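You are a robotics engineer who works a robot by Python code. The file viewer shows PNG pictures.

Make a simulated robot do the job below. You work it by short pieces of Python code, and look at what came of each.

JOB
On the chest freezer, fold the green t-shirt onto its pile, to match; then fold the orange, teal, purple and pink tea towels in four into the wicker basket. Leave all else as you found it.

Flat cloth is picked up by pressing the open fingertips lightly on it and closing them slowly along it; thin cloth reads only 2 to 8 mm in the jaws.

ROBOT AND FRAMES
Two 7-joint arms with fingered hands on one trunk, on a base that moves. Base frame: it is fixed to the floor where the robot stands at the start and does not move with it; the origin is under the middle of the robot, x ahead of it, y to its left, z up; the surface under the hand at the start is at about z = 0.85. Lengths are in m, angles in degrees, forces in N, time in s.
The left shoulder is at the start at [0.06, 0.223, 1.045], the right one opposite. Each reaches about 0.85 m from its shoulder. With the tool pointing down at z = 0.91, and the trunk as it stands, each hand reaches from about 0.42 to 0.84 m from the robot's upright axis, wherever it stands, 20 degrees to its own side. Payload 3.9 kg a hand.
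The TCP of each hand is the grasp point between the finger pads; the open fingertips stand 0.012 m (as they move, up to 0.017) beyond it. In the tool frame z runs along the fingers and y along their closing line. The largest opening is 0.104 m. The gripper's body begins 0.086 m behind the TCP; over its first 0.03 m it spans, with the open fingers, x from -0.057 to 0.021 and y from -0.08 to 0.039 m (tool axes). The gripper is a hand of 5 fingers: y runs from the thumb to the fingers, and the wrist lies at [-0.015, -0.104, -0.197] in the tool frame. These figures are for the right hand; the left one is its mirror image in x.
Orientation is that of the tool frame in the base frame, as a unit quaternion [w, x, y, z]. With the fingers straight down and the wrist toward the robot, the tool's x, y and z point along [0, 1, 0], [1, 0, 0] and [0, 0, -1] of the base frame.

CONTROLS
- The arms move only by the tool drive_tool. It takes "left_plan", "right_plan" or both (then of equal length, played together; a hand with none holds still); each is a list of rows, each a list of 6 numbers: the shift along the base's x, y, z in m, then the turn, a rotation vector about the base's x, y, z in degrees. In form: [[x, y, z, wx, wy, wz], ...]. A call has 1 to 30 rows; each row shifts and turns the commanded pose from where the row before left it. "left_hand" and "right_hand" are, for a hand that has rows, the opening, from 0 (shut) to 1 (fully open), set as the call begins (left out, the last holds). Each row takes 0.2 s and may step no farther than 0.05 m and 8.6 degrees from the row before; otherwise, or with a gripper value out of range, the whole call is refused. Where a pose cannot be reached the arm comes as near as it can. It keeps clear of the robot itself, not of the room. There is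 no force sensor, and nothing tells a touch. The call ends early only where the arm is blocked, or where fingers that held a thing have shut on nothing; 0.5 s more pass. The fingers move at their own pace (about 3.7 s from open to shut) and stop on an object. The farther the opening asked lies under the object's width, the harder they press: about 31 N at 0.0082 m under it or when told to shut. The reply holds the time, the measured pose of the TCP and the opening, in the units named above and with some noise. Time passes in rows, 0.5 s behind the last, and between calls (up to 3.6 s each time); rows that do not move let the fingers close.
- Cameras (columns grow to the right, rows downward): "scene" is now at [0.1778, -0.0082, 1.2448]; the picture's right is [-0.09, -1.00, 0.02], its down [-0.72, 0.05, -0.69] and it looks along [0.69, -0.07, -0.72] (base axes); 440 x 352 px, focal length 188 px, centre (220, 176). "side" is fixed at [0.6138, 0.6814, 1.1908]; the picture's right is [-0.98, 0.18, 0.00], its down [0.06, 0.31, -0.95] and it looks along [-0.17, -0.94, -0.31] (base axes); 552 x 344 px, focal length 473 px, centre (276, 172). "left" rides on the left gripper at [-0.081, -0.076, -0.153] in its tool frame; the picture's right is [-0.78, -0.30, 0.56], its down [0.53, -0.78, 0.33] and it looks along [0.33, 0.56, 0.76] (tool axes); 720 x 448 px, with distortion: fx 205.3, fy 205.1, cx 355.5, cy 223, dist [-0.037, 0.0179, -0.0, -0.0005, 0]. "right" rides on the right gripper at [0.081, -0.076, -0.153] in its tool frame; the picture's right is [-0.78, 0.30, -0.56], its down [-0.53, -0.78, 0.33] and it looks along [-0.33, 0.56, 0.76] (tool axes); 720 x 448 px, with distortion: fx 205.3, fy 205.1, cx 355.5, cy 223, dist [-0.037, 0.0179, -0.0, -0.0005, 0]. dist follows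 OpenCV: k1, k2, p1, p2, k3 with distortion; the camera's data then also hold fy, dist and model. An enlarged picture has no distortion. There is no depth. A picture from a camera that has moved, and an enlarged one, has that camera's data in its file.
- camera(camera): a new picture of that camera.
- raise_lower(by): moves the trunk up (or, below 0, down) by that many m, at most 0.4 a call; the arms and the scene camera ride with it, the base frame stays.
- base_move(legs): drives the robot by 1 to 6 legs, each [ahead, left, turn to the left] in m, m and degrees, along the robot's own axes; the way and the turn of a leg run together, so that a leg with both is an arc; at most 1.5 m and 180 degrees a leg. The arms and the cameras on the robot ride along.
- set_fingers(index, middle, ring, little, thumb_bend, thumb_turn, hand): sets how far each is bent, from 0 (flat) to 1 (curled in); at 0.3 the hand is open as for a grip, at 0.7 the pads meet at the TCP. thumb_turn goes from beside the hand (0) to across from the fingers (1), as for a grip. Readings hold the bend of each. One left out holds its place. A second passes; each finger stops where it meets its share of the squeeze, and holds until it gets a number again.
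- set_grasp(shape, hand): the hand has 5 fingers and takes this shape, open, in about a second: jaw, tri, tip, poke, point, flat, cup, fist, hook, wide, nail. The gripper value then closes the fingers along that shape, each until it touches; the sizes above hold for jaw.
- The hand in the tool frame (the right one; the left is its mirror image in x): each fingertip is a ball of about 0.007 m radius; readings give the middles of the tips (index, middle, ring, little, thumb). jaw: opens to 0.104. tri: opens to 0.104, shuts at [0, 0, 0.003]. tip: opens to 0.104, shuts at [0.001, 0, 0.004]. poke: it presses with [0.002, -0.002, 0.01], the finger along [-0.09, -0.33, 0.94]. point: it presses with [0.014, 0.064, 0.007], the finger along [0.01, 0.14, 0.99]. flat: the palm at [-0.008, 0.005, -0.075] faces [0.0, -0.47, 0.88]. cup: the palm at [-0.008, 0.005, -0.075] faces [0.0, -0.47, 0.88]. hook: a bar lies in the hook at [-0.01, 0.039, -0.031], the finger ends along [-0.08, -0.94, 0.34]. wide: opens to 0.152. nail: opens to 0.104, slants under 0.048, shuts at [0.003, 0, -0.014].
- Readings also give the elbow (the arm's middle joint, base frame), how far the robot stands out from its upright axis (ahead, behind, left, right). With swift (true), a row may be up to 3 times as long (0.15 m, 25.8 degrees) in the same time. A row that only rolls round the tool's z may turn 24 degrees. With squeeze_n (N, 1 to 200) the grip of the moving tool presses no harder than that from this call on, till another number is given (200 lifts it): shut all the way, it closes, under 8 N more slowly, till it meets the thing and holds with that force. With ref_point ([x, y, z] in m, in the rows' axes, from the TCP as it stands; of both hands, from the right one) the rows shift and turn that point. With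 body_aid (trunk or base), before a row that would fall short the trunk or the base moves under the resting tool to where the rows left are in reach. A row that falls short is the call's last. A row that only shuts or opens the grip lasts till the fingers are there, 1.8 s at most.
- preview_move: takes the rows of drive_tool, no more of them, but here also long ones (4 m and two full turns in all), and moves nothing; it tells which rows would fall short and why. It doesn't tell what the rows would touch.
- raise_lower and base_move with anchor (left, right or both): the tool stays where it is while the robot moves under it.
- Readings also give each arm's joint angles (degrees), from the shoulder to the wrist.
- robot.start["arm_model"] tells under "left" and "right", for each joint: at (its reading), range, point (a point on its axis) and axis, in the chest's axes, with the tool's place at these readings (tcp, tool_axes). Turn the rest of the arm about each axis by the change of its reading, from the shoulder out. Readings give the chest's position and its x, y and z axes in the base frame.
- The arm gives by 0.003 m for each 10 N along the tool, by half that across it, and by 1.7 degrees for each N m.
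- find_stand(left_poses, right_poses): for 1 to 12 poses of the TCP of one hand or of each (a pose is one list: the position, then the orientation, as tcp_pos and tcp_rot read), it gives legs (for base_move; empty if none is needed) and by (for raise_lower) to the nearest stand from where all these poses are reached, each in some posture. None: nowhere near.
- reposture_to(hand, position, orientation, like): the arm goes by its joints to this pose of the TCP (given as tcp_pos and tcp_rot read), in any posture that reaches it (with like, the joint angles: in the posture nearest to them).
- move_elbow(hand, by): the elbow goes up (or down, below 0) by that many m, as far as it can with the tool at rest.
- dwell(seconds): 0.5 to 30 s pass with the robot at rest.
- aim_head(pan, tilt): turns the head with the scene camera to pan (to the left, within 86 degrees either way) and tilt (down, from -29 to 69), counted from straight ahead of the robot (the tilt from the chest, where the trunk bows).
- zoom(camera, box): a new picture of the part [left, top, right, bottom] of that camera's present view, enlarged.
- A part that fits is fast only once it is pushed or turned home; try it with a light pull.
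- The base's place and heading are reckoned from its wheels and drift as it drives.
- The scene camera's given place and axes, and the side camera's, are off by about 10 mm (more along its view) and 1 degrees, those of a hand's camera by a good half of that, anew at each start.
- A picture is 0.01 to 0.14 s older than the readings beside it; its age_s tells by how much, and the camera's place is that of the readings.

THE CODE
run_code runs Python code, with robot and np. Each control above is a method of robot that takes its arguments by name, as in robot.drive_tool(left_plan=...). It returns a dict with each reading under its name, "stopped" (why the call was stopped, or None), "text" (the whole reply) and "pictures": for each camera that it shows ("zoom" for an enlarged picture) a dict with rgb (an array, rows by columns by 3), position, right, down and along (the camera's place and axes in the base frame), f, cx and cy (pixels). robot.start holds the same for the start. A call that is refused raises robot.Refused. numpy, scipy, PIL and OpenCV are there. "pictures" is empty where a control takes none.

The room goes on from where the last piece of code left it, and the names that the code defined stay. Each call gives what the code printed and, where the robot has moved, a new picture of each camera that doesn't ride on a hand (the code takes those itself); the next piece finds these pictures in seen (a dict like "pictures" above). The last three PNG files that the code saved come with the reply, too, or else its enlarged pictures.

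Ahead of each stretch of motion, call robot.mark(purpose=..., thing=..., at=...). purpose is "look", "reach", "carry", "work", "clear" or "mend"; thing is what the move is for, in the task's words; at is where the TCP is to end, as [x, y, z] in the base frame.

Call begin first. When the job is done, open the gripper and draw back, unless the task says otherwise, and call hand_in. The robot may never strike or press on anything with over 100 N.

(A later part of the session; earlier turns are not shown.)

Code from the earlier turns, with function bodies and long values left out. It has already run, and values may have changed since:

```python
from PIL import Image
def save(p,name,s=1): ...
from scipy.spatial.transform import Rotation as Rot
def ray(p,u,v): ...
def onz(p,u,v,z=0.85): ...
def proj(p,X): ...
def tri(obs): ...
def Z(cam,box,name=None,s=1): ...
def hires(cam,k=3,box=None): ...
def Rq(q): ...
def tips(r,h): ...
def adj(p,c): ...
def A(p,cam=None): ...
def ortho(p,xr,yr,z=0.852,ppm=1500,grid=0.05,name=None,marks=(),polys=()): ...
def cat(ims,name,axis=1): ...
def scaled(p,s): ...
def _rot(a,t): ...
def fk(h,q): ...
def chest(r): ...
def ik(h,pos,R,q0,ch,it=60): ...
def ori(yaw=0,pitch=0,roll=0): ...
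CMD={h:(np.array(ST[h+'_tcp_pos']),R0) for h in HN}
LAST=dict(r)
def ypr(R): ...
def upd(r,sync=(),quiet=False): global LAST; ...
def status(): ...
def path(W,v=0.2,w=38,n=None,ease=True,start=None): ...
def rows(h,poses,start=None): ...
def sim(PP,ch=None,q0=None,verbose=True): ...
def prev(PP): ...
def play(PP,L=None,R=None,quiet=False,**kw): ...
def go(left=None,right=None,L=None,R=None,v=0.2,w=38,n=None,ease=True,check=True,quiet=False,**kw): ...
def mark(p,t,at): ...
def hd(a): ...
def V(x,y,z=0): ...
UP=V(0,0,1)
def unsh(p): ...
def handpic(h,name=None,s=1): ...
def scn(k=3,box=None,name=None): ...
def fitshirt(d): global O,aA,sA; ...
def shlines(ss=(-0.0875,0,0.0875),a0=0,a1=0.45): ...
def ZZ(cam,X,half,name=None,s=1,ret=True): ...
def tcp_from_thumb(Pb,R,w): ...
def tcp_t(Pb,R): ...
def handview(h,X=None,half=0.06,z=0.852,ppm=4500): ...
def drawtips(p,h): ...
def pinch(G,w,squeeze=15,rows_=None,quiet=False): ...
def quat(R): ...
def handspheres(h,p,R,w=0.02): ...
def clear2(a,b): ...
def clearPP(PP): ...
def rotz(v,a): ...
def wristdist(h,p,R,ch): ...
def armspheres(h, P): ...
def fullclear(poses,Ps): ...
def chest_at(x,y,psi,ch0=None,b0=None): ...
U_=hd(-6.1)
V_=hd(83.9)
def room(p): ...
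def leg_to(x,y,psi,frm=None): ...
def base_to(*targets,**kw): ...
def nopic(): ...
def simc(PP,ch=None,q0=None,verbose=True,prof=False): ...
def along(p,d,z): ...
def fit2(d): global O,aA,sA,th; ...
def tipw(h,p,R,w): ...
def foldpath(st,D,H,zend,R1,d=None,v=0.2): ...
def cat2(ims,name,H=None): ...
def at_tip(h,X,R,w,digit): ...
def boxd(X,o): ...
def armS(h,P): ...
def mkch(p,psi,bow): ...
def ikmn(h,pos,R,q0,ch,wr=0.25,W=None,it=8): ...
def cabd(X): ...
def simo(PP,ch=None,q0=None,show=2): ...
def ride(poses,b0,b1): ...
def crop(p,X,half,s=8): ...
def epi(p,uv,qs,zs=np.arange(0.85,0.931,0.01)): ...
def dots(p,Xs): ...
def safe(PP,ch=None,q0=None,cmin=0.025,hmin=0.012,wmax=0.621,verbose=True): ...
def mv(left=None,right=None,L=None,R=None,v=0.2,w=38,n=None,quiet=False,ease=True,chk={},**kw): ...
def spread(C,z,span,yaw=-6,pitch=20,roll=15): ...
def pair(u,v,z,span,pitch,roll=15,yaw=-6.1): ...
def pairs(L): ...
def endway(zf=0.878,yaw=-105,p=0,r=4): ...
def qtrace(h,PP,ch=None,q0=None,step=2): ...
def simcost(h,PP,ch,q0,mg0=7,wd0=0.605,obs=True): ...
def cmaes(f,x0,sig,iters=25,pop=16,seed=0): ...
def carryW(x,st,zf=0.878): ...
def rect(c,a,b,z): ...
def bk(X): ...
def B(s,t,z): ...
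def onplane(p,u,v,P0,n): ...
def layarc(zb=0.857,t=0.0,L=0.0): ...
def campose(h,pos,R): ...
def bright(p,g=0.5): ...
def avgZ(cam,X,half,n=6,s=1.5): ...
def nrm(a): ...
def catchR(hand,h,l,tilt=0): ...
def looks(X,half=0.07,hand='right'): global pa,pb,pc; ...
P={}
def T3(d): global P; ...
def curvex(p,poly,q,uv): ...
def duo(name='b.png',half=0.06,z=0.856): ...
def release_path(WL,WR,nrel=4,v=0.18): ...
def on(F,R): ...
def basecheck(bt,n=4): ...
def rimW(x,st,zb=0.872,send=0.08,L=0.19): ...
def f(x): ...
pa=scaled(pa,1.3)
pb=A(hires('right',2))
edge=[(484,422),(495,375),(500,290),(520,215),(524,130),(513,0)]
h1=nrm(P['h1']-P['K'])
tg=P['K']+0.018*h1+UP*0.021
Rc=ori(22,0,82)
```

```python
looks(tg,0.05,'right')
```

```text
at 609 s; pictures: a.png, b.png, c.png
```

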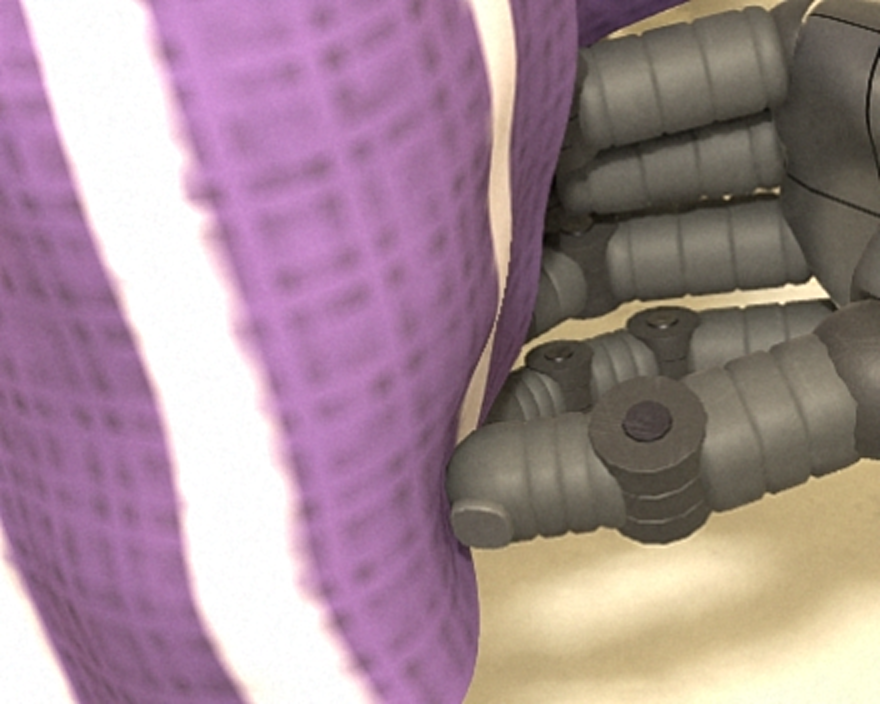

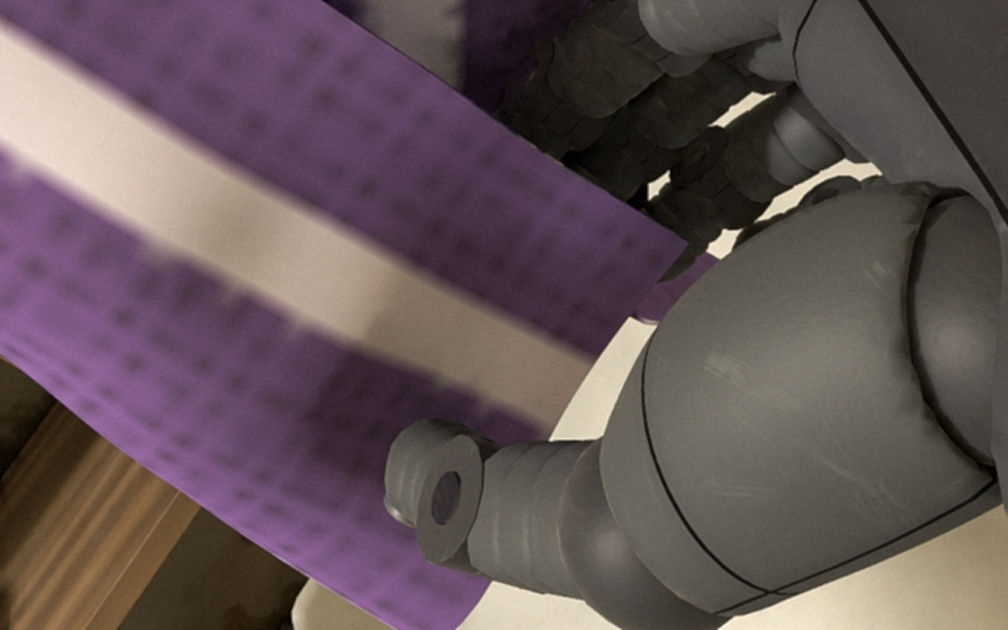

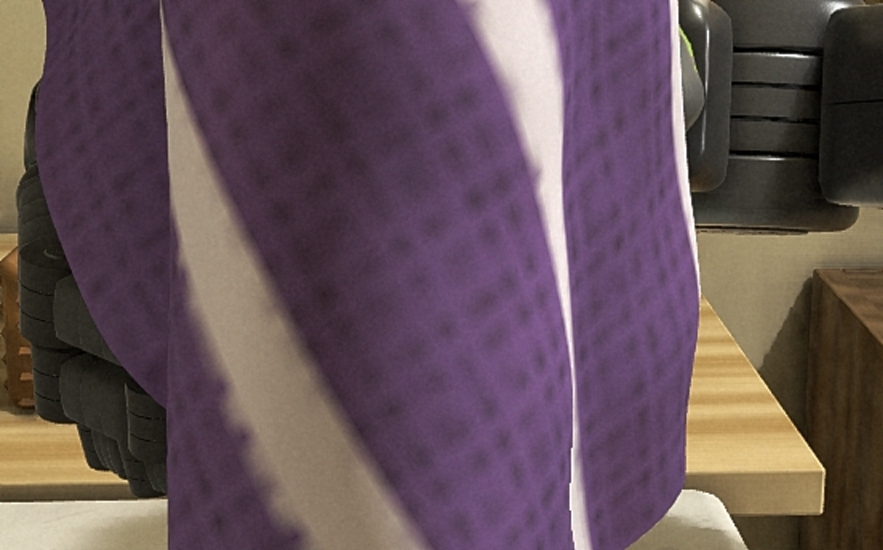

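```python
mv(right=[(tg+V(-0.008,-0.008,0),ori(32,0,82))],R=0.2,n=5,quiet=True)
looks(tg,0.05,'right');print(tips(LAST,'right').round(3))
```

```text
OK rows 5 hands 0.287 | r clear 0.08 top wd 0.433 margin (27, 5) err 0.000 elb [ 0.35 -0.2   1.  ] q [82, 41, -62, 101, 137, -42, 32]
STOPPED: stopped in row 5 (right hand): the held thing left the tool; the commanded pose is now the measured one
INFO: ["right joints allow a turn about the tool's z of: [130.0, -130.0]", 'stopped in row 5 (right hand): the held thing left the tool; the commanded pose is now the measured one']
L [0.5705 0.2424 1.465 ] err mm [0.5 2.4 0. ] ypr [-70.9  48.  -12.3] w 0.0 tipz [1.4591 1.454  1.4505] q [134, 16, -49, 39, 125, -74, -17]
R [0.5298 0.2376 1.0784] err mm [0. 0. 0.] ypr [31.8 -0.1 81.9] w 0.0197 tipz [1.0765 1.0596 1.0716] q [82, 42, -62, 101, 136, -42, 33]
t 610.7 base [0.0761, 0.2481, -4.1] chest [0.0908, 0.2501, 1.071] bow 8.6
Traceback (most recent call last):
  File "code284", line 1, in <module>
    mv(right=[(tg+V(-0.008,-0.008,0),ori(32,0,82))],R=0.2,n=5,quiet=True)
    ~~^^^^^^^^^^^^^^^^^^^^^^^^^^^^^^^^^^^^^^^^^^^^^^^^^^^^^^^^^^^^^^^^^^^
  File "code154", line 20, in mv
    r=play(PP,L,R,quiet=True,**kw)
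  File "code13", line 82, in play
    status();raise RuntimeError('stopped')
             ^^^^^^^^^^^^^^^^^^^^^^^^^^^^^
RuntimeError: stopped
at 611 s; pictures: scene, side
```

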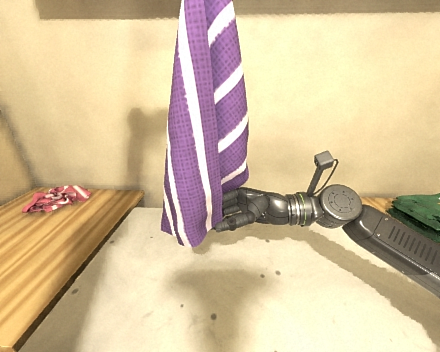

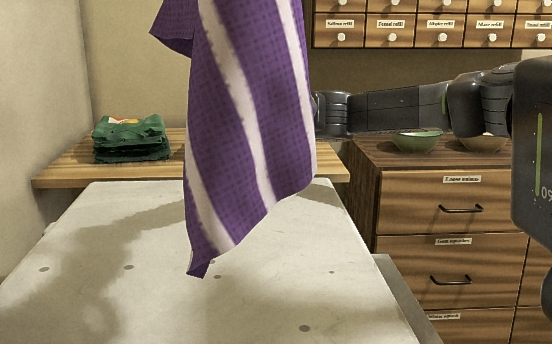

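```python
looks(CMD['right'][0],0.05,'right');print(tips(LAST,'right').round(3))
```

```text
[[0.542 0.251 1.084]
 [0.543 0.248 1.067]
 [0.547 0.244 1.051]
 [0.556 0.234 1.039]
 [0.513 0.23  1.079]]
at 613 s; pictures: a.png, b.png, c.png
```

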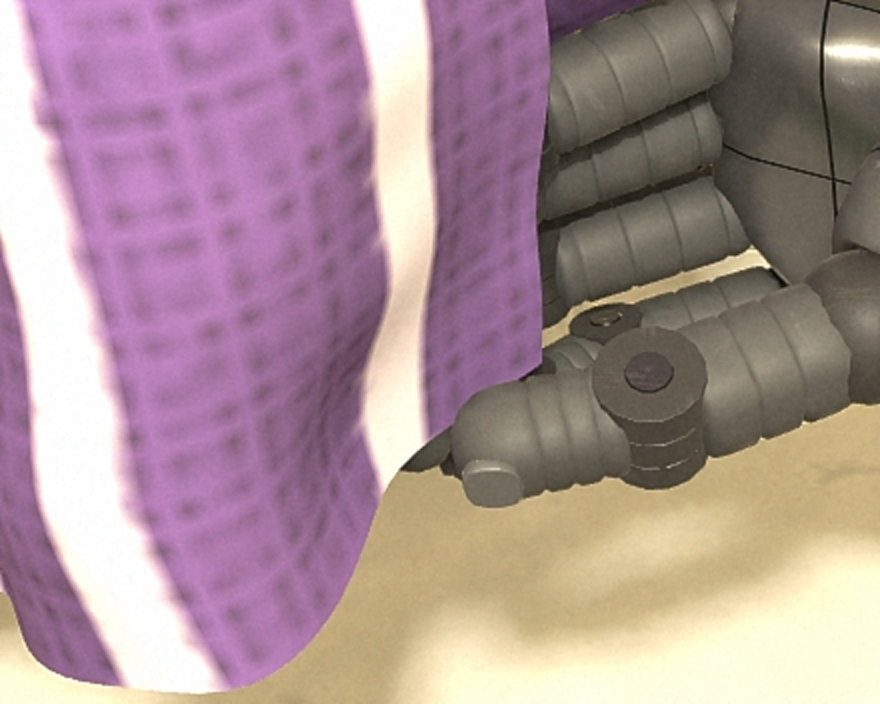

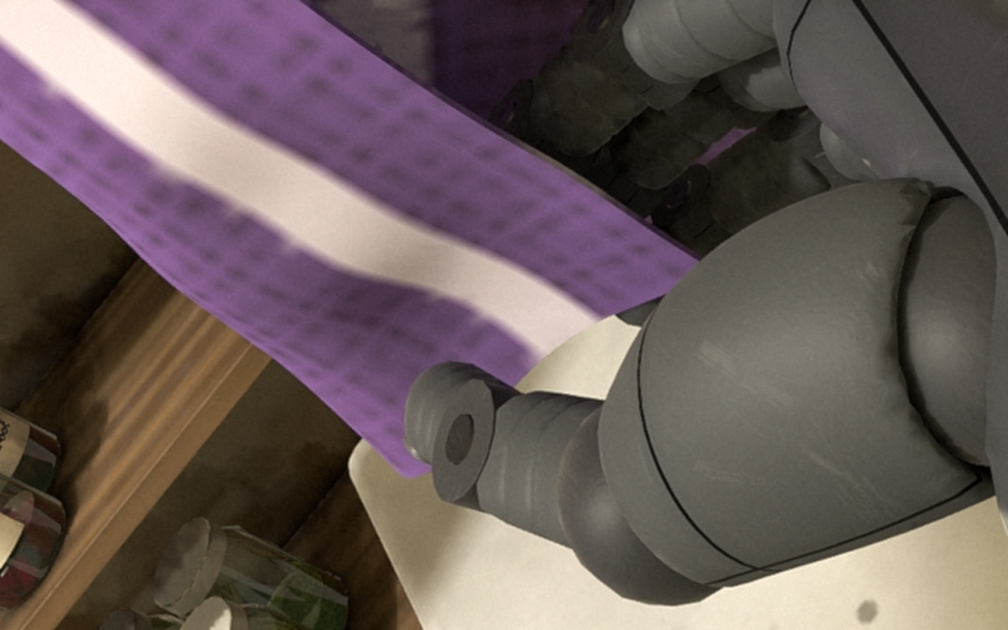

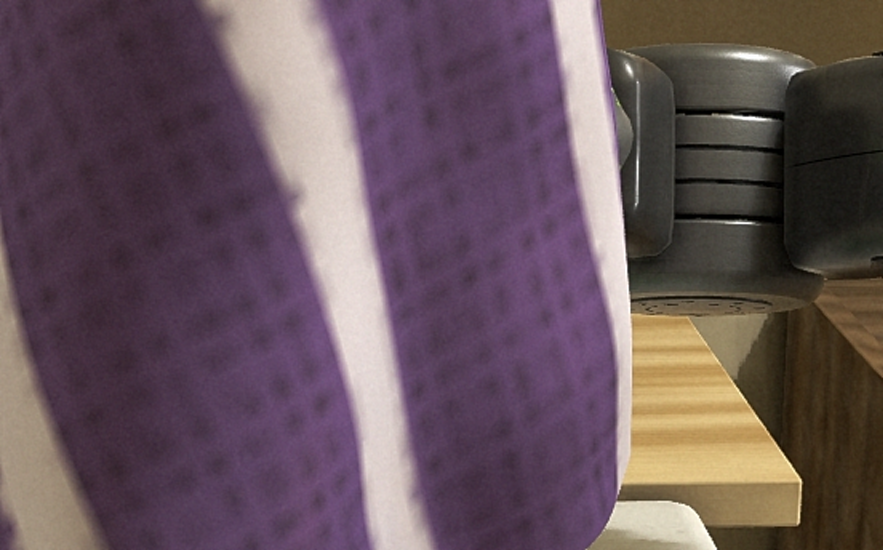

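```python
print(np.linalg.norm(CMD['left'][0]-CMD['right'][0]))
C=U_*0.72+V_*0.14
W=spread2(C[:2],1.215,0.386,pitch=24,roll=12,zr=1.0)
PP=path(W);print([round(float(np.linalg.norm(a[0]-b[0])),3) for a,b in zip(PP['left'],PP['right'])]);qtrace('right',PP,step=3)
if safe(PP,cmin=0.05):
    mark('work','purple tea towel',W['right'][-1][0])
    pinch({'right':V(0,0,0)},0.02,squeeze=22,quiet=True);print(LAST['right_bend'])
    mv(**W)
```

```text
0.38869185738834305
[0.385, 0.377, 0.37, 0.365, 0.361, 0.359, 0.358, 0.358, 0.359, 0.361, 0.366, 0.372, 0.381, 0.386]
2 [0.553 0.147 1.069] [24.  0. 70.] [86, 53, -62, 100, 132, -49, 31] e 0.0 0.0 elb [ 0.3  -0.24  1.03] wd 0.436
5 [0.589 0.04  1.078] [14.  3. 53.] [94, 61, -63, 94, 122, -57, 29] e 0.0 0.0 elb [ 0.27 -0.26  1.06] wd 0.458
8 [ 0.634 -0.049  1.114] [ 4. 10. 36.] [104, 61, -65, 86, 106, -64, 28] e 0.0 0.0 elb [ 0.26 -0.27  1.09] wd 0.488
11 [ 0.684 -0.109  1.176] [-3. 19. 20.] [115, 55, -68, 76, 88, -68, 26] e 0.0 0.0 elb [ 0.29 -0.25  1.13] wd 0.521
13 [ 0.711 -0.129  1.215] [-6. 24. 12.] [121, 49, -71, 70, 78, -68, 25] e 0.0 0.0 elb [ 0.3  -0.23  1.16] wd 0.54
OK rows 14 hands 0.244 | l clear 0.183 rack wd 0.603 margin (28, 4) err 0.000 elb [0.41 0.55 1.23] q [131, 21, -91, 69, 76, -61, 55] | r clear 0.085 top wd 0.540 margin (28, 5) err 0.000 elb [ 0.3  -0.23  1.16] q [121, 49, -71, 70, 78, -68, 25]
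INFO: ["right joints allow a turn about the tool's z of: [130.0, -130.0]"]
[0.68, 0.72, 0.72, 0.72, 0.7, 1.0]
OK rows 14 hands 0.244 | l clear 0.183 rack wd 0.603 margin (28, 4) err 0.000 elb [0.41 0.55 1.23] q [131, 21, -91, 69, 76, -61, 55] | r clear 0.085 top wd 0.540 margin (28, 5) err 0.000 elb [ 0.3  -0.23  1.16] q [121, 49, -71, 70, 78, -68, 25]
INFO: ["left joints allow a turn about the tool's z of: [70.0, -70.0]", "right joints allow a turn about the tool's z of: [90.0, -60.0]"]
L [0.7516 0.2561 1.2151] err mm [0.6 1.5 0.1] ypr [ -6.1  24.2 -12.2] w 0.0 tipz [1.2069 1.2022 1.2028] q [130, 22, -90, 70, 75, -62, 55]
R [ 0.7111 -0.1287  1.2146] err mm [ 0.5  0.5 -0.4] ypr [-6.1 23.9 12.1] w 0.0 tipz [1.2065 1.2024 1.2027] q [120, 49, -69, 70, 78, -69, 25]
t 620.5 base [0.0761, 0.2481, -4.1] chest [0.091, 0.2493, 1.0712] bow 8.6
elbows [0.414, 0.556, 1.231] [0.304, -0.225, 1.156] bend [0.69, 0.72, 0.72, 0.72, 0.7] [0.67, 0.73, 0.72, 0.72, 0.7]
at 621 s; pictures: scene, side
```

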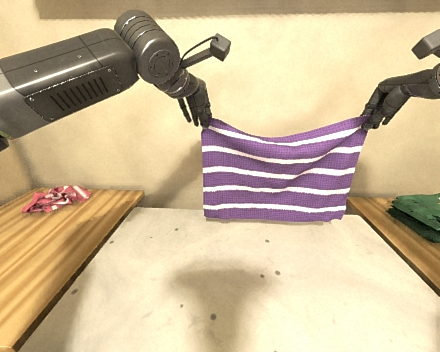

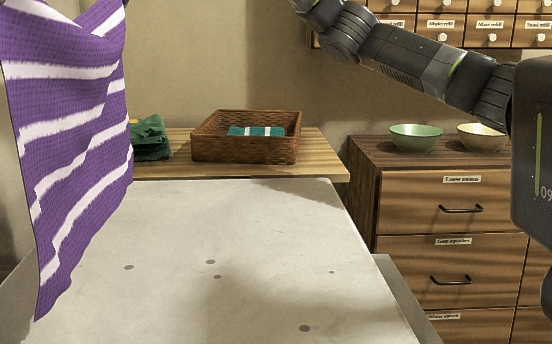

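```python
pa=scn(4,[180,90,400,250],'a.png');pb=handpic('left');pr=handpic('right');Image.fromarray(np.vstack([pb['rgb'],pr['rgb']]).astype(np.uint8)).save('b.png')
```

```text
at 623 s; pictures: a.png, b.png
```

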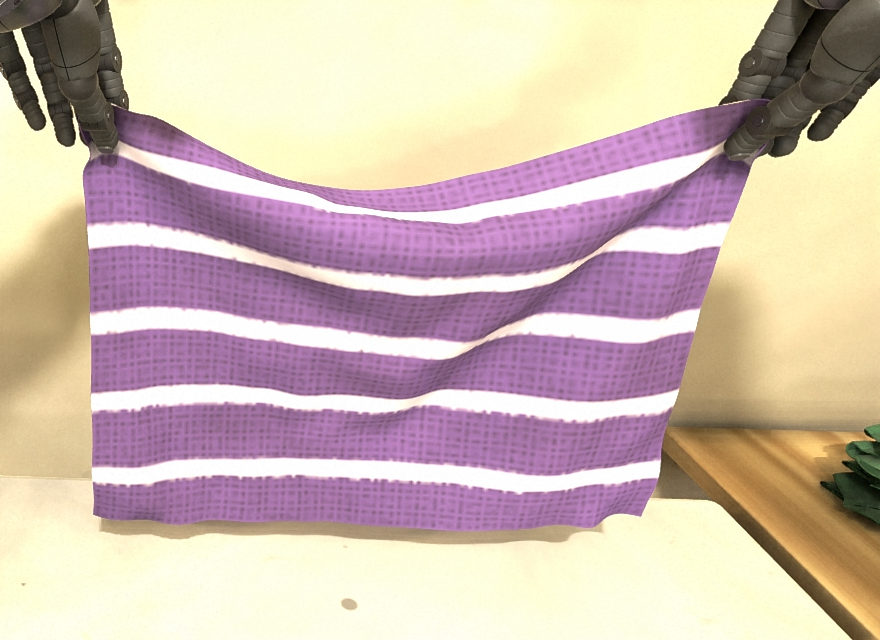

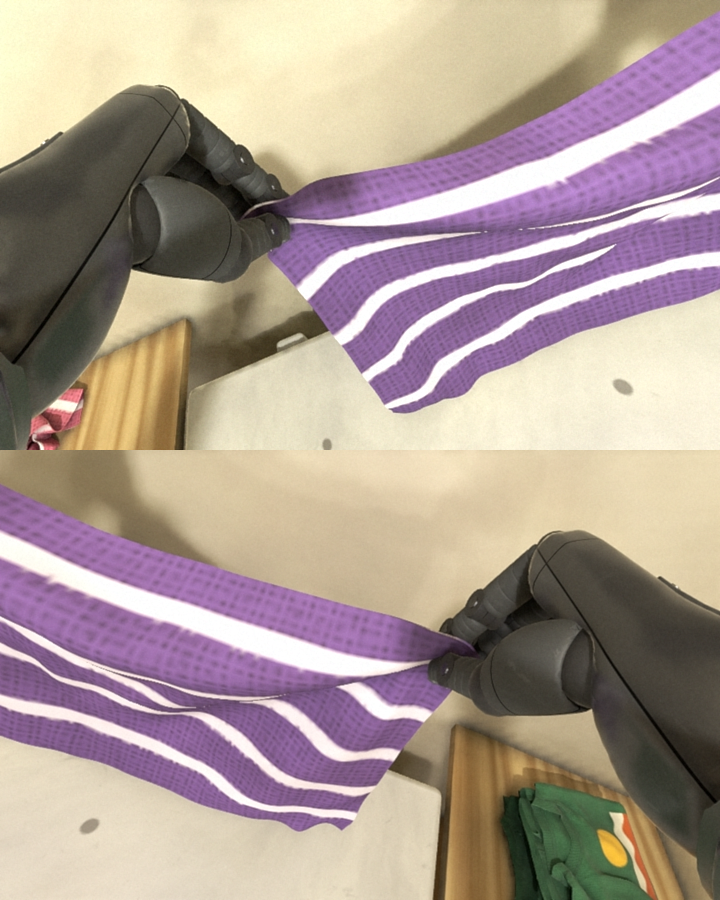

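```python
T3(dict(BL=[(pa,94,515),(pb,398,413)],BR=[(pa,641,516),(pr,345,380)]))
for k in P: print(k,np.round(room(P[k]),3))
print(room(CMD['left'][0]),room(CMD['right'][0]))
def clen(pts,u): X=np.array([onplane(pa,*uv,U_*u,U_) for uv in pts]);return np.linalg.norm(np.diff(X,axis=0),axis=1).sum().round(3),np.round([room(x) for x in X[[0,len(X)//2,-1]]],3)
print(clen([(112,148),(160,165),(220,182),(300,200),(380,215),(440,218),(520,203),(600,187),(680,165),(730,148)],0.722))
print(clen([(93,476),(200,470),(300,468),(420,470),(540,482),(600,475),(659,470)],0.722))
```

```text
BL [0.749 0.272 0.909] [[1.8, 0.1], [-1.3, 0.6]]
BR [ 0.729 -0.165  0.912] [[1.2, 0.5], [-0.4, -0.7]]
BL [0.716 0.35  0.909]
BR [ 0.743 -0.086  0.912]
[0.7197 0.333  1.215 ] [ 0.7203 -0.053   1.215 ]
(np.float64(0.391), array([[ 0.722,  0.33 ,  1.201],
       [ 0.722,  0.116,  1.159],
       [ 0.722, -0.049,  1.206]]))
(np.float64(0.427), array([[ 0.722,  0.352,  0.942],
       [ 0.722,  0.1  ,  0.962],
       [ 0.722, -0.073,  0.971]]))
at 623 s; pictures: none, as the robot has not moved
```

```python
v0=0.138
W=pairs([(0.75,v0,1.183,0.395,24,12),(0.725,v0,1.148,0.396,22,12),(0.615,v0,1.053,0.396,18,12),(0.52,v0,0.98,0.396,14,12)])
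mark('work','purple tea towel',W['left'][-1][0])
mv(**W,v=0.14)
pa=scn(4,[150,170,410,320],'a.png');pb=A(hires('left',2));pr=A(hires('right',2))
def roomortho(p,ur,vr,z=0.853,ppm=2400,grid=0.02):
    q=dict(p);Rz=Rot.from_euler('z',6.1,degrees=True)
    for k in ('position','right','down','along'): q[k]=Rz.apply(np.array(p[k],float))
    return ortho(q,ur,vr,z,ppm,grid)
cat2([roomortho(pb,(0.52,0.8),(0.12,0.40)),roomortho(pr,(0.52,0.8),(-0.13,0.15))],'b.png',672)
```

```text
OK rows 14 hands 0.248 | l clear 0.125 rack wd 0.552 margin (13, 4) err 0.000 elb [0.4  0.65 1.16] q [121, 41, -99, 130, 55, -73, 99] | r clear 0.162 basket wd 0.551 margin (15, 4) err 0.000 elb [ 0.1  -0.3   1.07] q [100, 91, -76, 128, 73, -57, 48]
INFO: ["left joints allow a turn about the tool's z of: [50.0, -90.0]", "right joints allow a turn about the tool's z of: [130.0, -210.0]"]
L [0.5524 0.2811 0.9798] err mm [-0.4  2.3 -0.2] ypr [ -6.   13.8 -12.1] w 0.0 tipz [0.9706 0.9669 0.9685] q [121, 41, -99, 130, 55, -72, 99]
R [ 0.5104 -0.1139  0.9791] err mm [-0.3  1.  -0.9] ypr [-6.1 14.1 12.1] w 0.0 tipz [0.9699 0.9672 0.9684] q [98, 91, -75, 128, 73, -56, 49]
t 626.0 base [0.0761, 0.2481, -4.1] chest [0.089, 0.2494, 1.0724] bow 8.4
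elbows [0.396, 0.655, 1.165] [0.102, -0.303, 1.073] bend [0.69, 0.72, 0.72, 0.72, 0.7] [0.67, 0.73, 0.72, 0.72, 0.7]
at 626 s; pictures: scene, side, a.png, b.png
```

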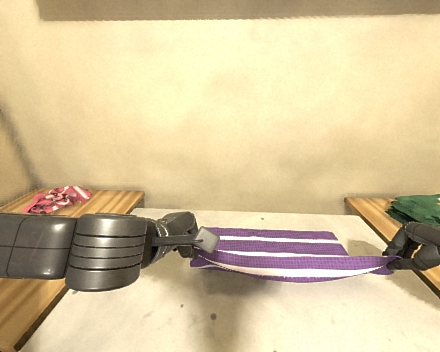

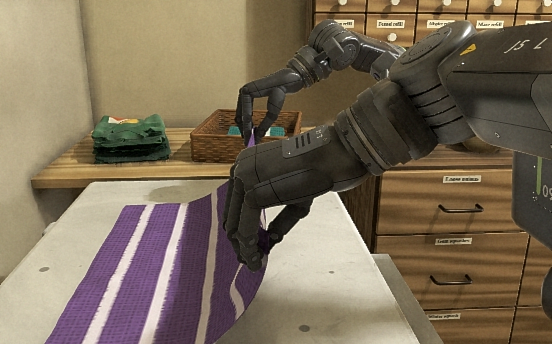

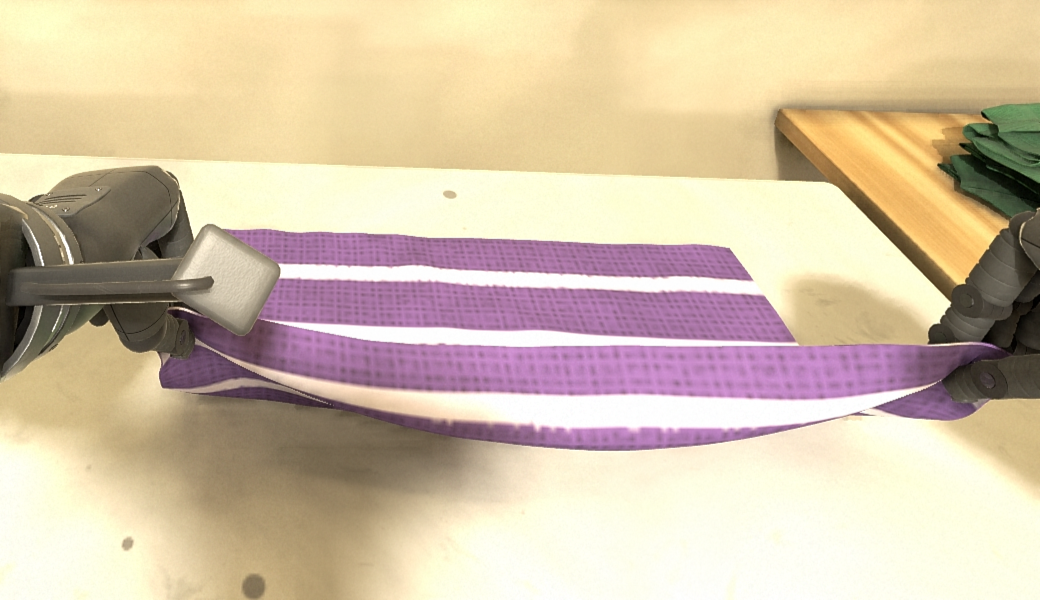

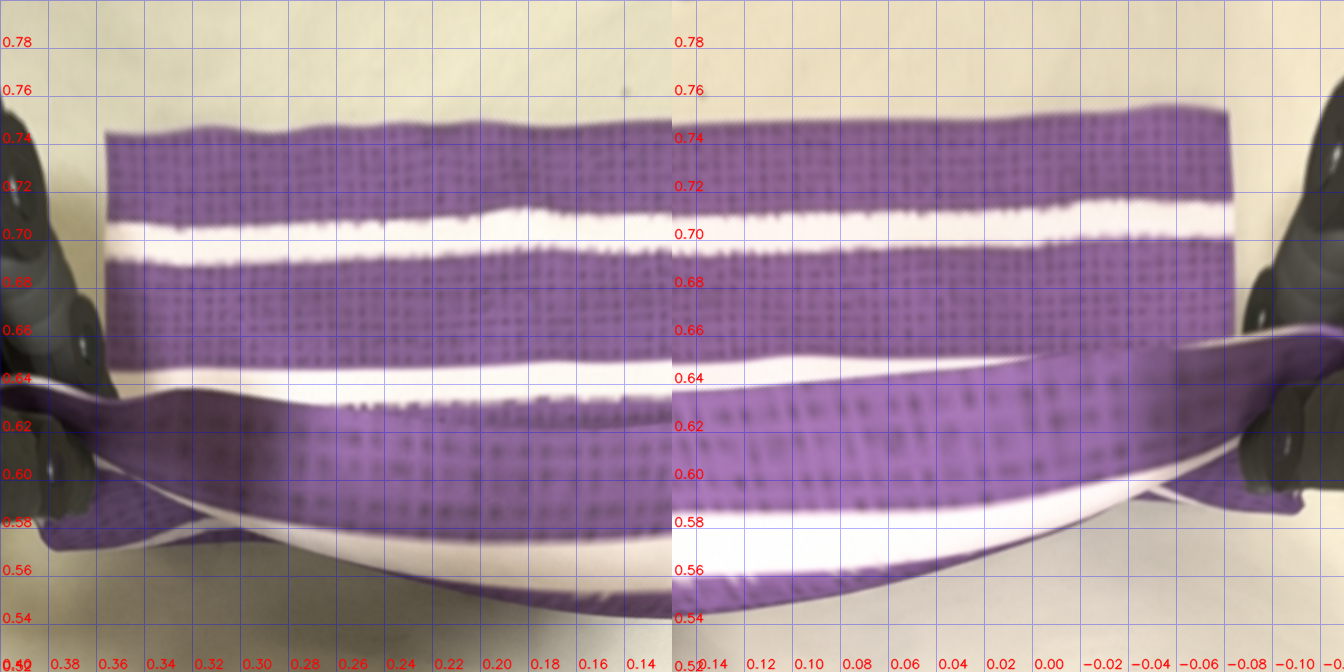

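```python
v0=0.137
W=pairs([(0.54,v0,0.992,0.397,12,12,-6),(0.598,v0,0.996,0.398,6,12,-5.6),(0.672,v0,0.94,0.399,2,12,-5.2),(0.712,v0,0.897,0.40,-2,12,-5),(0.716,v0,0.877,0.40,-8,12,-4.9)])
mark('work','purple tea towel',W['left'][-1][0])
mv(**W,v=0.12)
pa=scn(4,[180,180,400,310],'a.png');pb=A(hires('left',2));pr=A(hires('right',2))
cat2([roomortho(pb,(0.54,0.8),(0.14,0.40),0.857,2700),roomortho(pr,(0.54,0.8),(-0.13,0.13),0.857,2700)],'b.png',702)
```

```text
OK rows 12 hands 0.255 | l clear 0.127 rack wd 0.550 margin (16, 4) err 0.000 elb [0.46 0.54 1.1 ] q [105, 20, -100, 66, 83, -58, 54] | r clear 0.117 basket wd 0.559 margin (18, 4) err 0.000 elb [ 0.33 -0.22  1.05] q [94, 48, -79, 63, 86, -65, 20]
INFO: ["left joints allow a turn about the tool's z of: [70.0, -70.0]", "right joints allow a turn about the tool's z of: [90.0, -50.0]"]
L [0.7434 0.261  0.8776] err mm [-0.2  1.6  0.6] ypr [ -4.8  -7.8 -12.1] w 0.0 tipz [0.8668 0.8653 0.869 ] q [105, 21, -99, 68, 82, -59, 56]
R [ 0.7094 -0.1383  0.8765] err mm [-0.   0.8 -0.5] ypr [-4.6 -7.9 12.1] w 0.0 tipz [0.8647 0.8655 0.8664] q [95, 49, -80, 64, 87, -64, 20]
t 629.0 base [0.0761, 0.2481, -4.1] chest [0.0916, 0.249, 1.0708] bow 8.7
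elbows [0.461, 0.546, 1.098] [0.325, -0.225, 1.055] bend [0.69, 0.72, 0.72, 0.72, 0.7] [0.65, 0.73, 0.72, 0.72, 0.7]
at 629 s; pictures: scene, side, a.png, b.png
```

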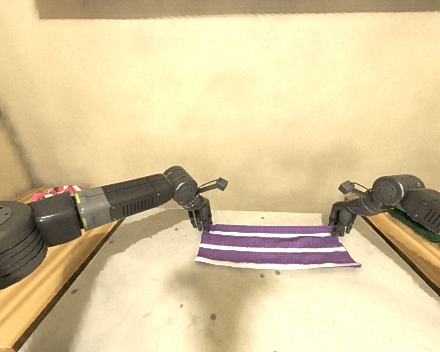

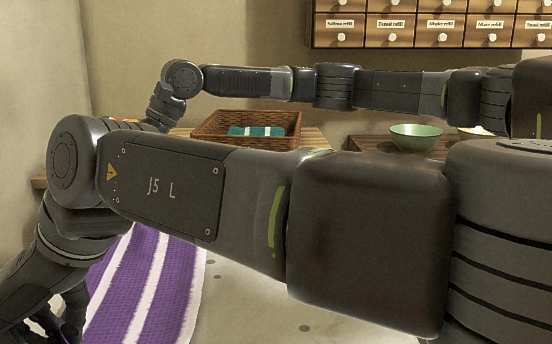

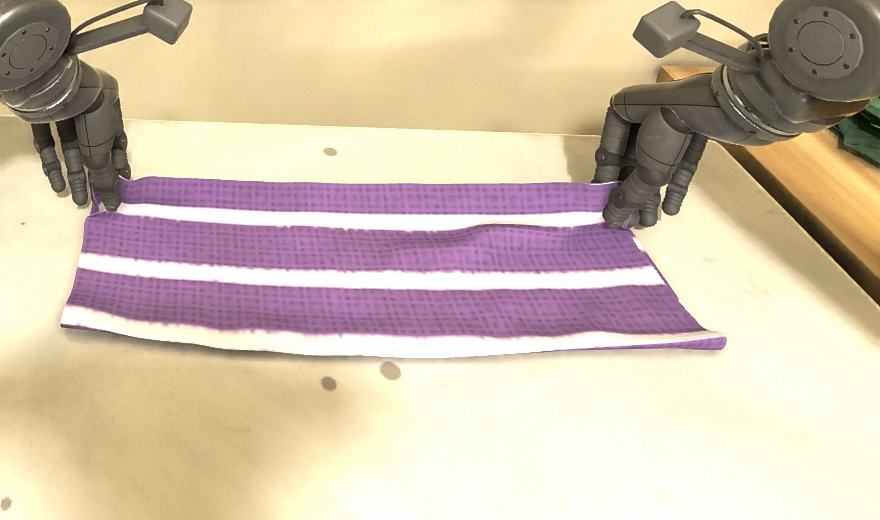

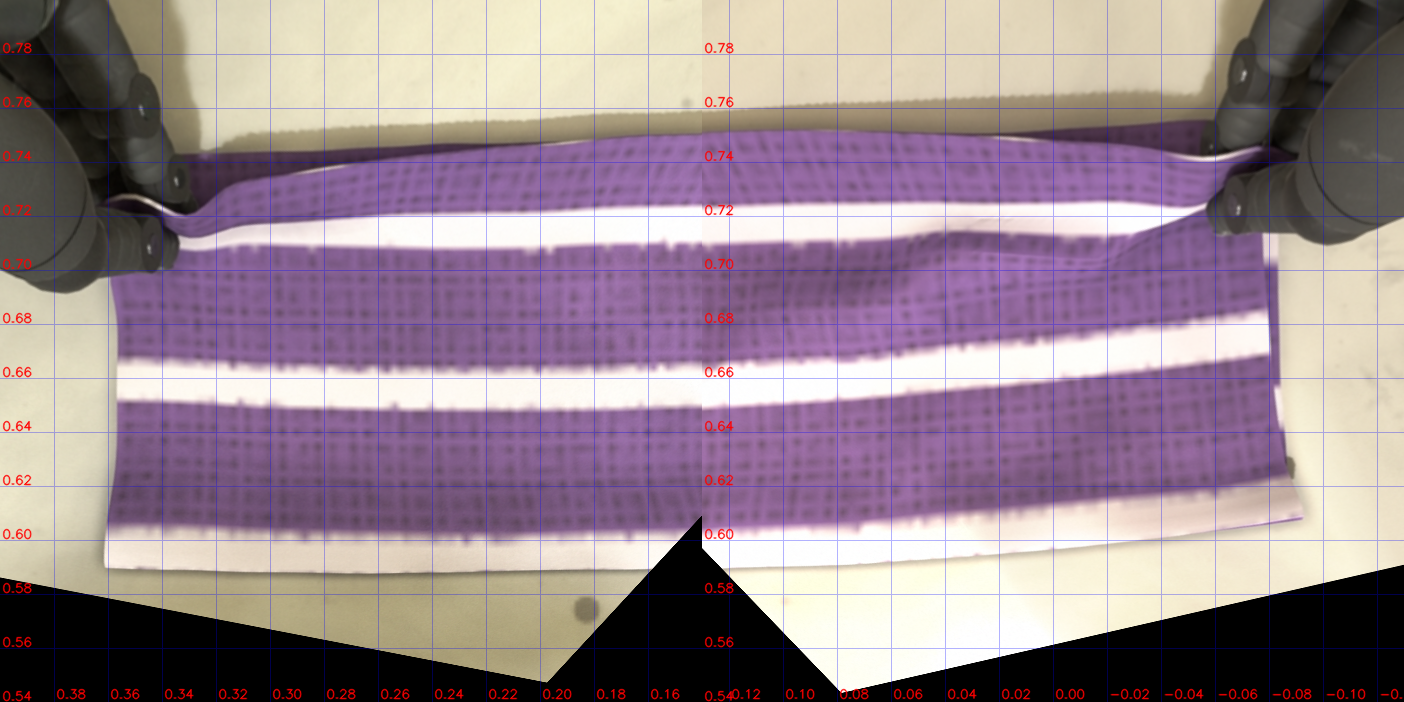

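```python
mv(left=[(CMD['left'][0]-U_*0.013+UP*0.001,None)],right=[(CMD['right'][0]-U_*0.019-V_*0.002+UP*0.001,None)],v=0.04,quiet=True)
pb=A(hires('left',2));pr=A(hires('right',2))
cat2([roomortho(pb,(0.54,0.8),(0.14,0.40),0.857,2700),roomortho(pr,(0.54,0.8),(-0.13,0.13),0.857,2700)],'b.png',702)
```

```text
OK rows 4 hands 0.258 | l clear 0.178 top wd 0.545 margin (43, 2) err 0.000 elb [0.46 0.55 1.1 ] q [105, 22, -99, 72, 81, -59, 58] | r clear 0.115 basket wd 0.553 margin (50, 6) err 0.000 elb [ 0.31 -0.24  1.05] q [95, 52, -81, 70, 86, -64, 23]
INFO: ["left joints allow a turn about the tool's z of: [80.0, -70.0]", "right joints allow a turn about the tool's z of: [100.0, -60.0]"]
at 632 s; pictures: scene, side, b.png
```

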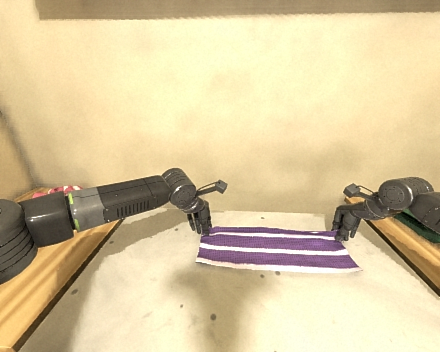

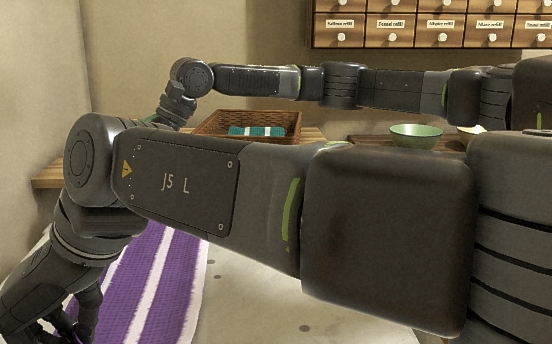

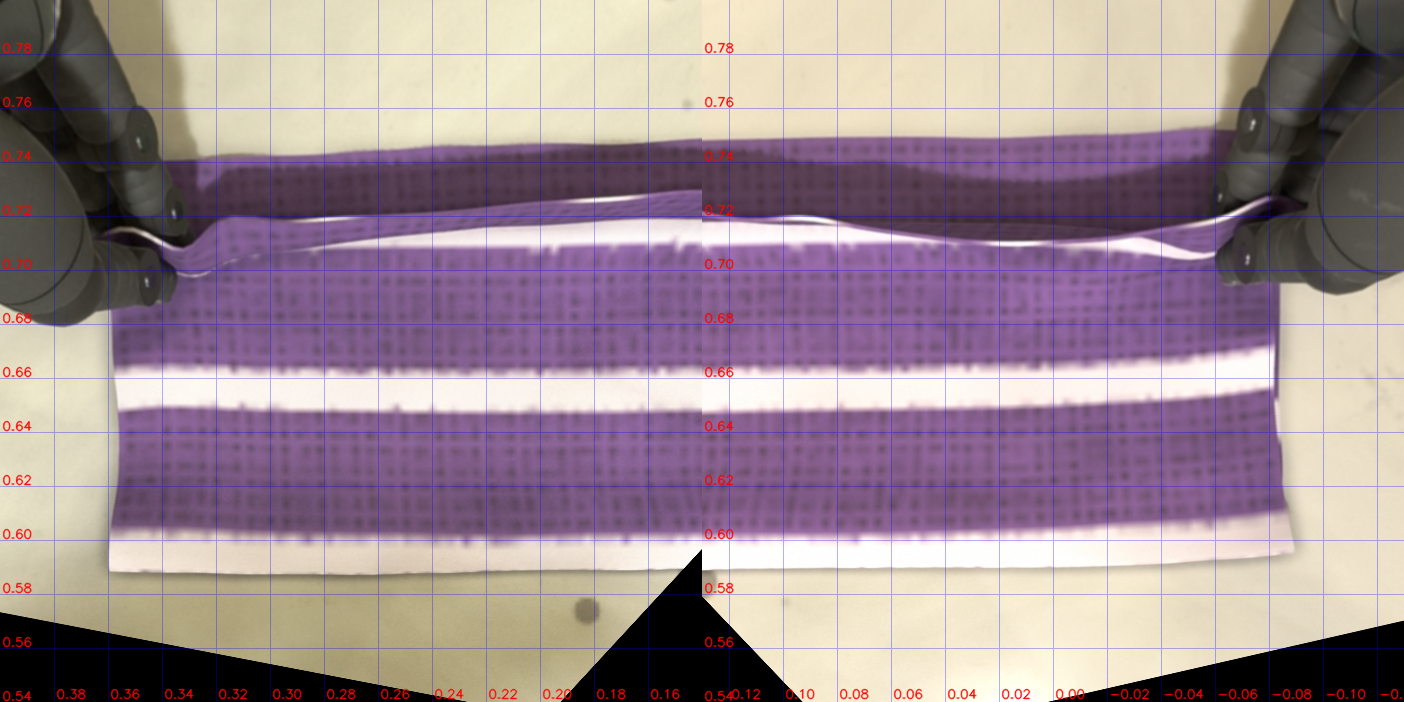

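```python
l0,r0=CMD['left'][0],CMD['right'][0];G=U_*0.670+V_*0.137
WL=[(l0+U_*0.016+UP*0.03,ori(-5,0,-10)),(V(0.76,0.44,1.0),ori(8,14,-3)),(V(0.79,0.76,1.02),ori(35,24))]
WR=[(r0+U_*0.016+UP*0.03,ori(-4,-4,10)),(V(0.695,-0.06,0.95),ori(24,0,4)),(G+UP*0.925,ori(85,0.2))]
PP=release_path(WL,WR);assert safe(PP,cmin=0.045)
mark('clear','purple tea towel',WR[-1][0])
play(PP,L=0.4,R=0.5);print(LAST['left_elbow'],LAST['right_elbow'])
pa=scn(4,[180,180,400,310],'a.png');pr=A(hires('right',2))
Image.fromarray(np.vstack([roomortho(pa,(0.55,0.8),(-0.13,0.40),0.856,2000),roomortho(pr,(0.55,0.8),(-0.13,0.40),0.856,2000)])).save('o.png')
```

```text
OK rows 21 hands 0.248 | l clear 0.06 rack wd 0.541 margin (35, 3) err 0.000 elb [0.34 0.72 1.14] q [122, 58, -112, 69, 50, -57, 64] | r clear 0.115 basket wd 0.579 margin (29, 6) err 0.000 elb [ 0.4  -0.13  1.06] q [96, 27, -71, 54, 110, -85, -61]
INFO: ["left joints allow a turn about the tool's z of: [80.0, -70.0]", "right joints allow a turn about the tool's z of: [200.0, -30.0]"]
L [0.7902 0.7614 1.0202] err mm [0.2 1.4 0.2] ypr [35.2 23.7 -0.2] w 0.0429 tipz [1.0208 1.0198 0.9989] q [121, 58, -109, 70, 50, -58, 63]
R [0.6812 0.0672 0.9261] err mm [0.4 2.2 1.1] ypr [85.   0.2  0.1] w 0.0522 tipz [0.9151 0.9149 0.9164] q [96, 27, -70, 54, 110, -86, -61]
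t 638.1 base [0.0761, 0.2481, -4.1] chest [0.0913, 0.2516, 1.0715] bow 8.6
[0.338, 0.726, 1.133] [0.402, -0.129, 1.058]
at 638 s; pictures: scene, side, a.png, o.png
```

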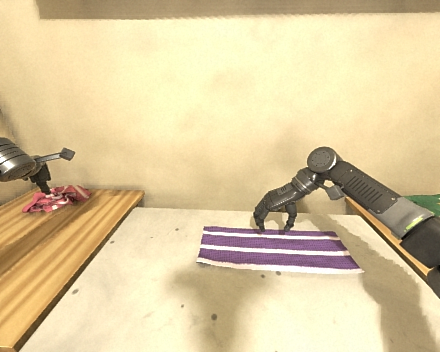

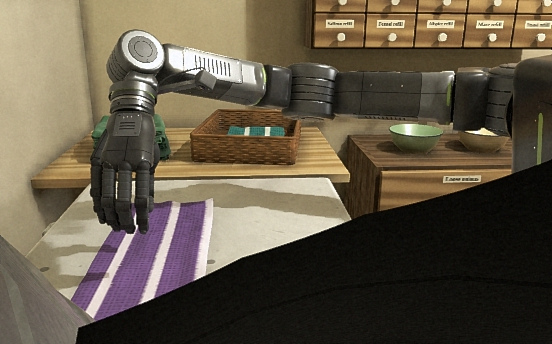

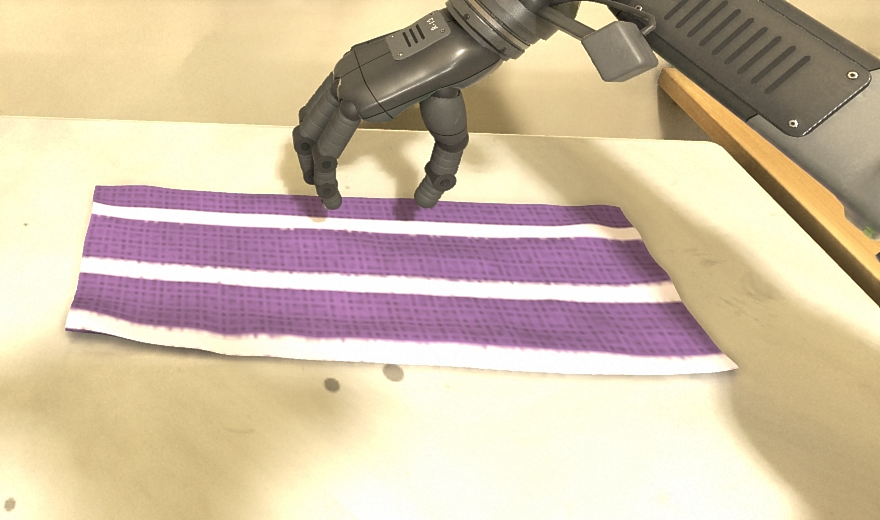

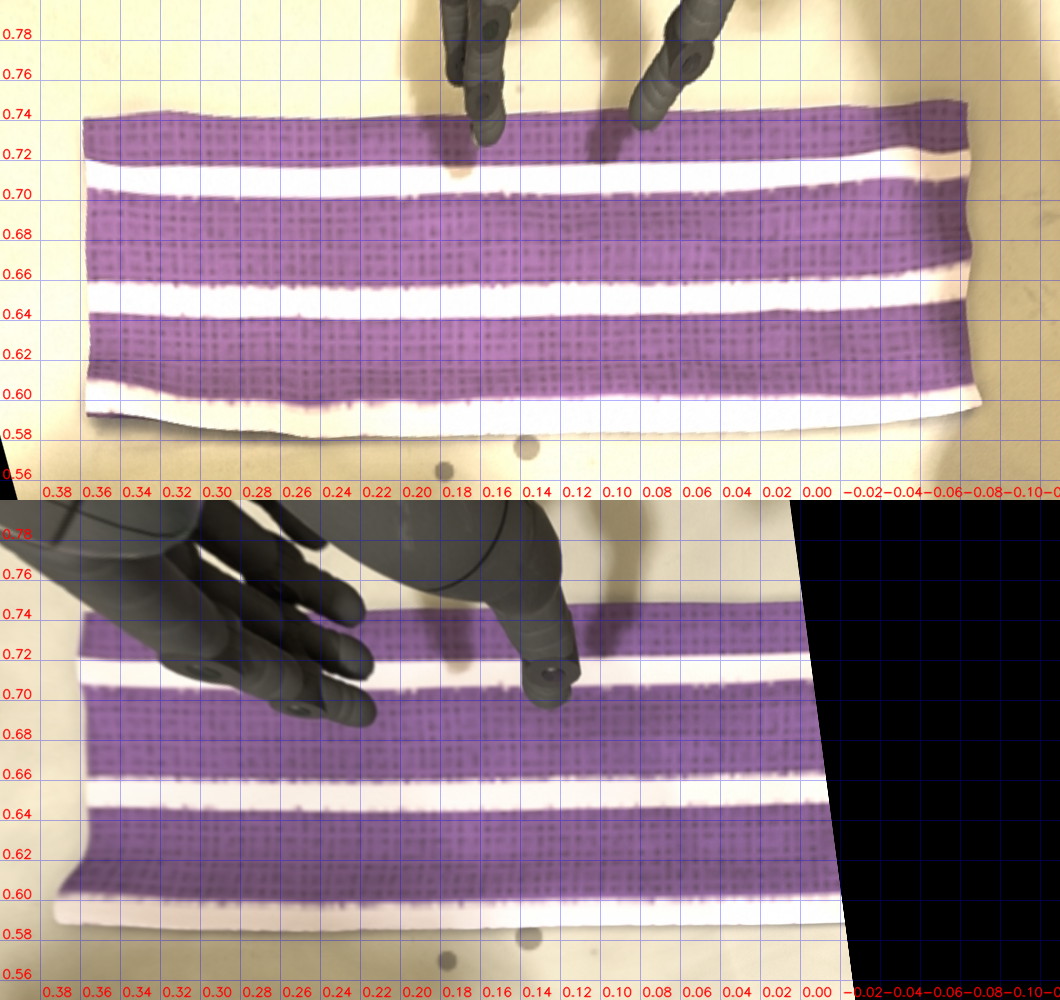

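```python
G=U_*0.666+V_*0.136+UP*0.8595
mark('reach','purple tea towel',G)
mv(right=[(G+UP*0.02,ori(85,0.2)),(G,ori(85,0.2))],v=0.08,quiet=True)
print(tips(LAST,'right')[:,2]-0.007,LAST['right_tcp_pos'],LAST['right_gripper_width'])
mark('work','purple tea towel',G)
play({'right':[CMD['right']]*6},R=0.17)
pa=ZZ('scene',G+UP*0.02,0.09,'a.png',s=2);pb=ZZ('right',G+UP*0.01,0.12,'b.png',s=1.5);pc=ZZ('side',G+UP*0.02,0.08,'c.png',s=1.5)
```

```text
OK rows 6 hands 0.459 | r clear 0.104 top wd 0.578 margin (29, 6) err 0.000 elb [ 0.4  -0.14  1.02] q [89, 29, -71, 57, 108, -80, -64]
INFO: ["right joints allow a turn about the tool's z of: [210.0, -30.0]"]
[0.8517 0.8517 0.8561 0.868  0.852 ] [0.6768, 0.0669, 0.8626] 0.0522
INFO: ["right joints allow a turn about the tool's z of: [210.0, -30.0]"]
L [0.79   0.7618 1.0202] err mm [0.  1.8 0.2] ypr [35.2 23.7 -0.2] w 0.0429 tipz [1.0208 1.0198 0.9989] q [121, 58, -109, 70, 50, -58, 63]
R [0.6768 0.0671 0.8624] err mm [0.1 2.6 2.9] ypr [85.   0.3  0.1] w 0.0096 tipz [0.8526 0.8523 0.8538] q [89, 29, -72, 57, 109, -80, -63]
t 642.3 base [0.0761, 0.2481, -4.1] chest [0.0905, 0.252, 1.0721] bow 8.5
at 642 s; pictures: scene, side, a.png, b.png, c.png
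```

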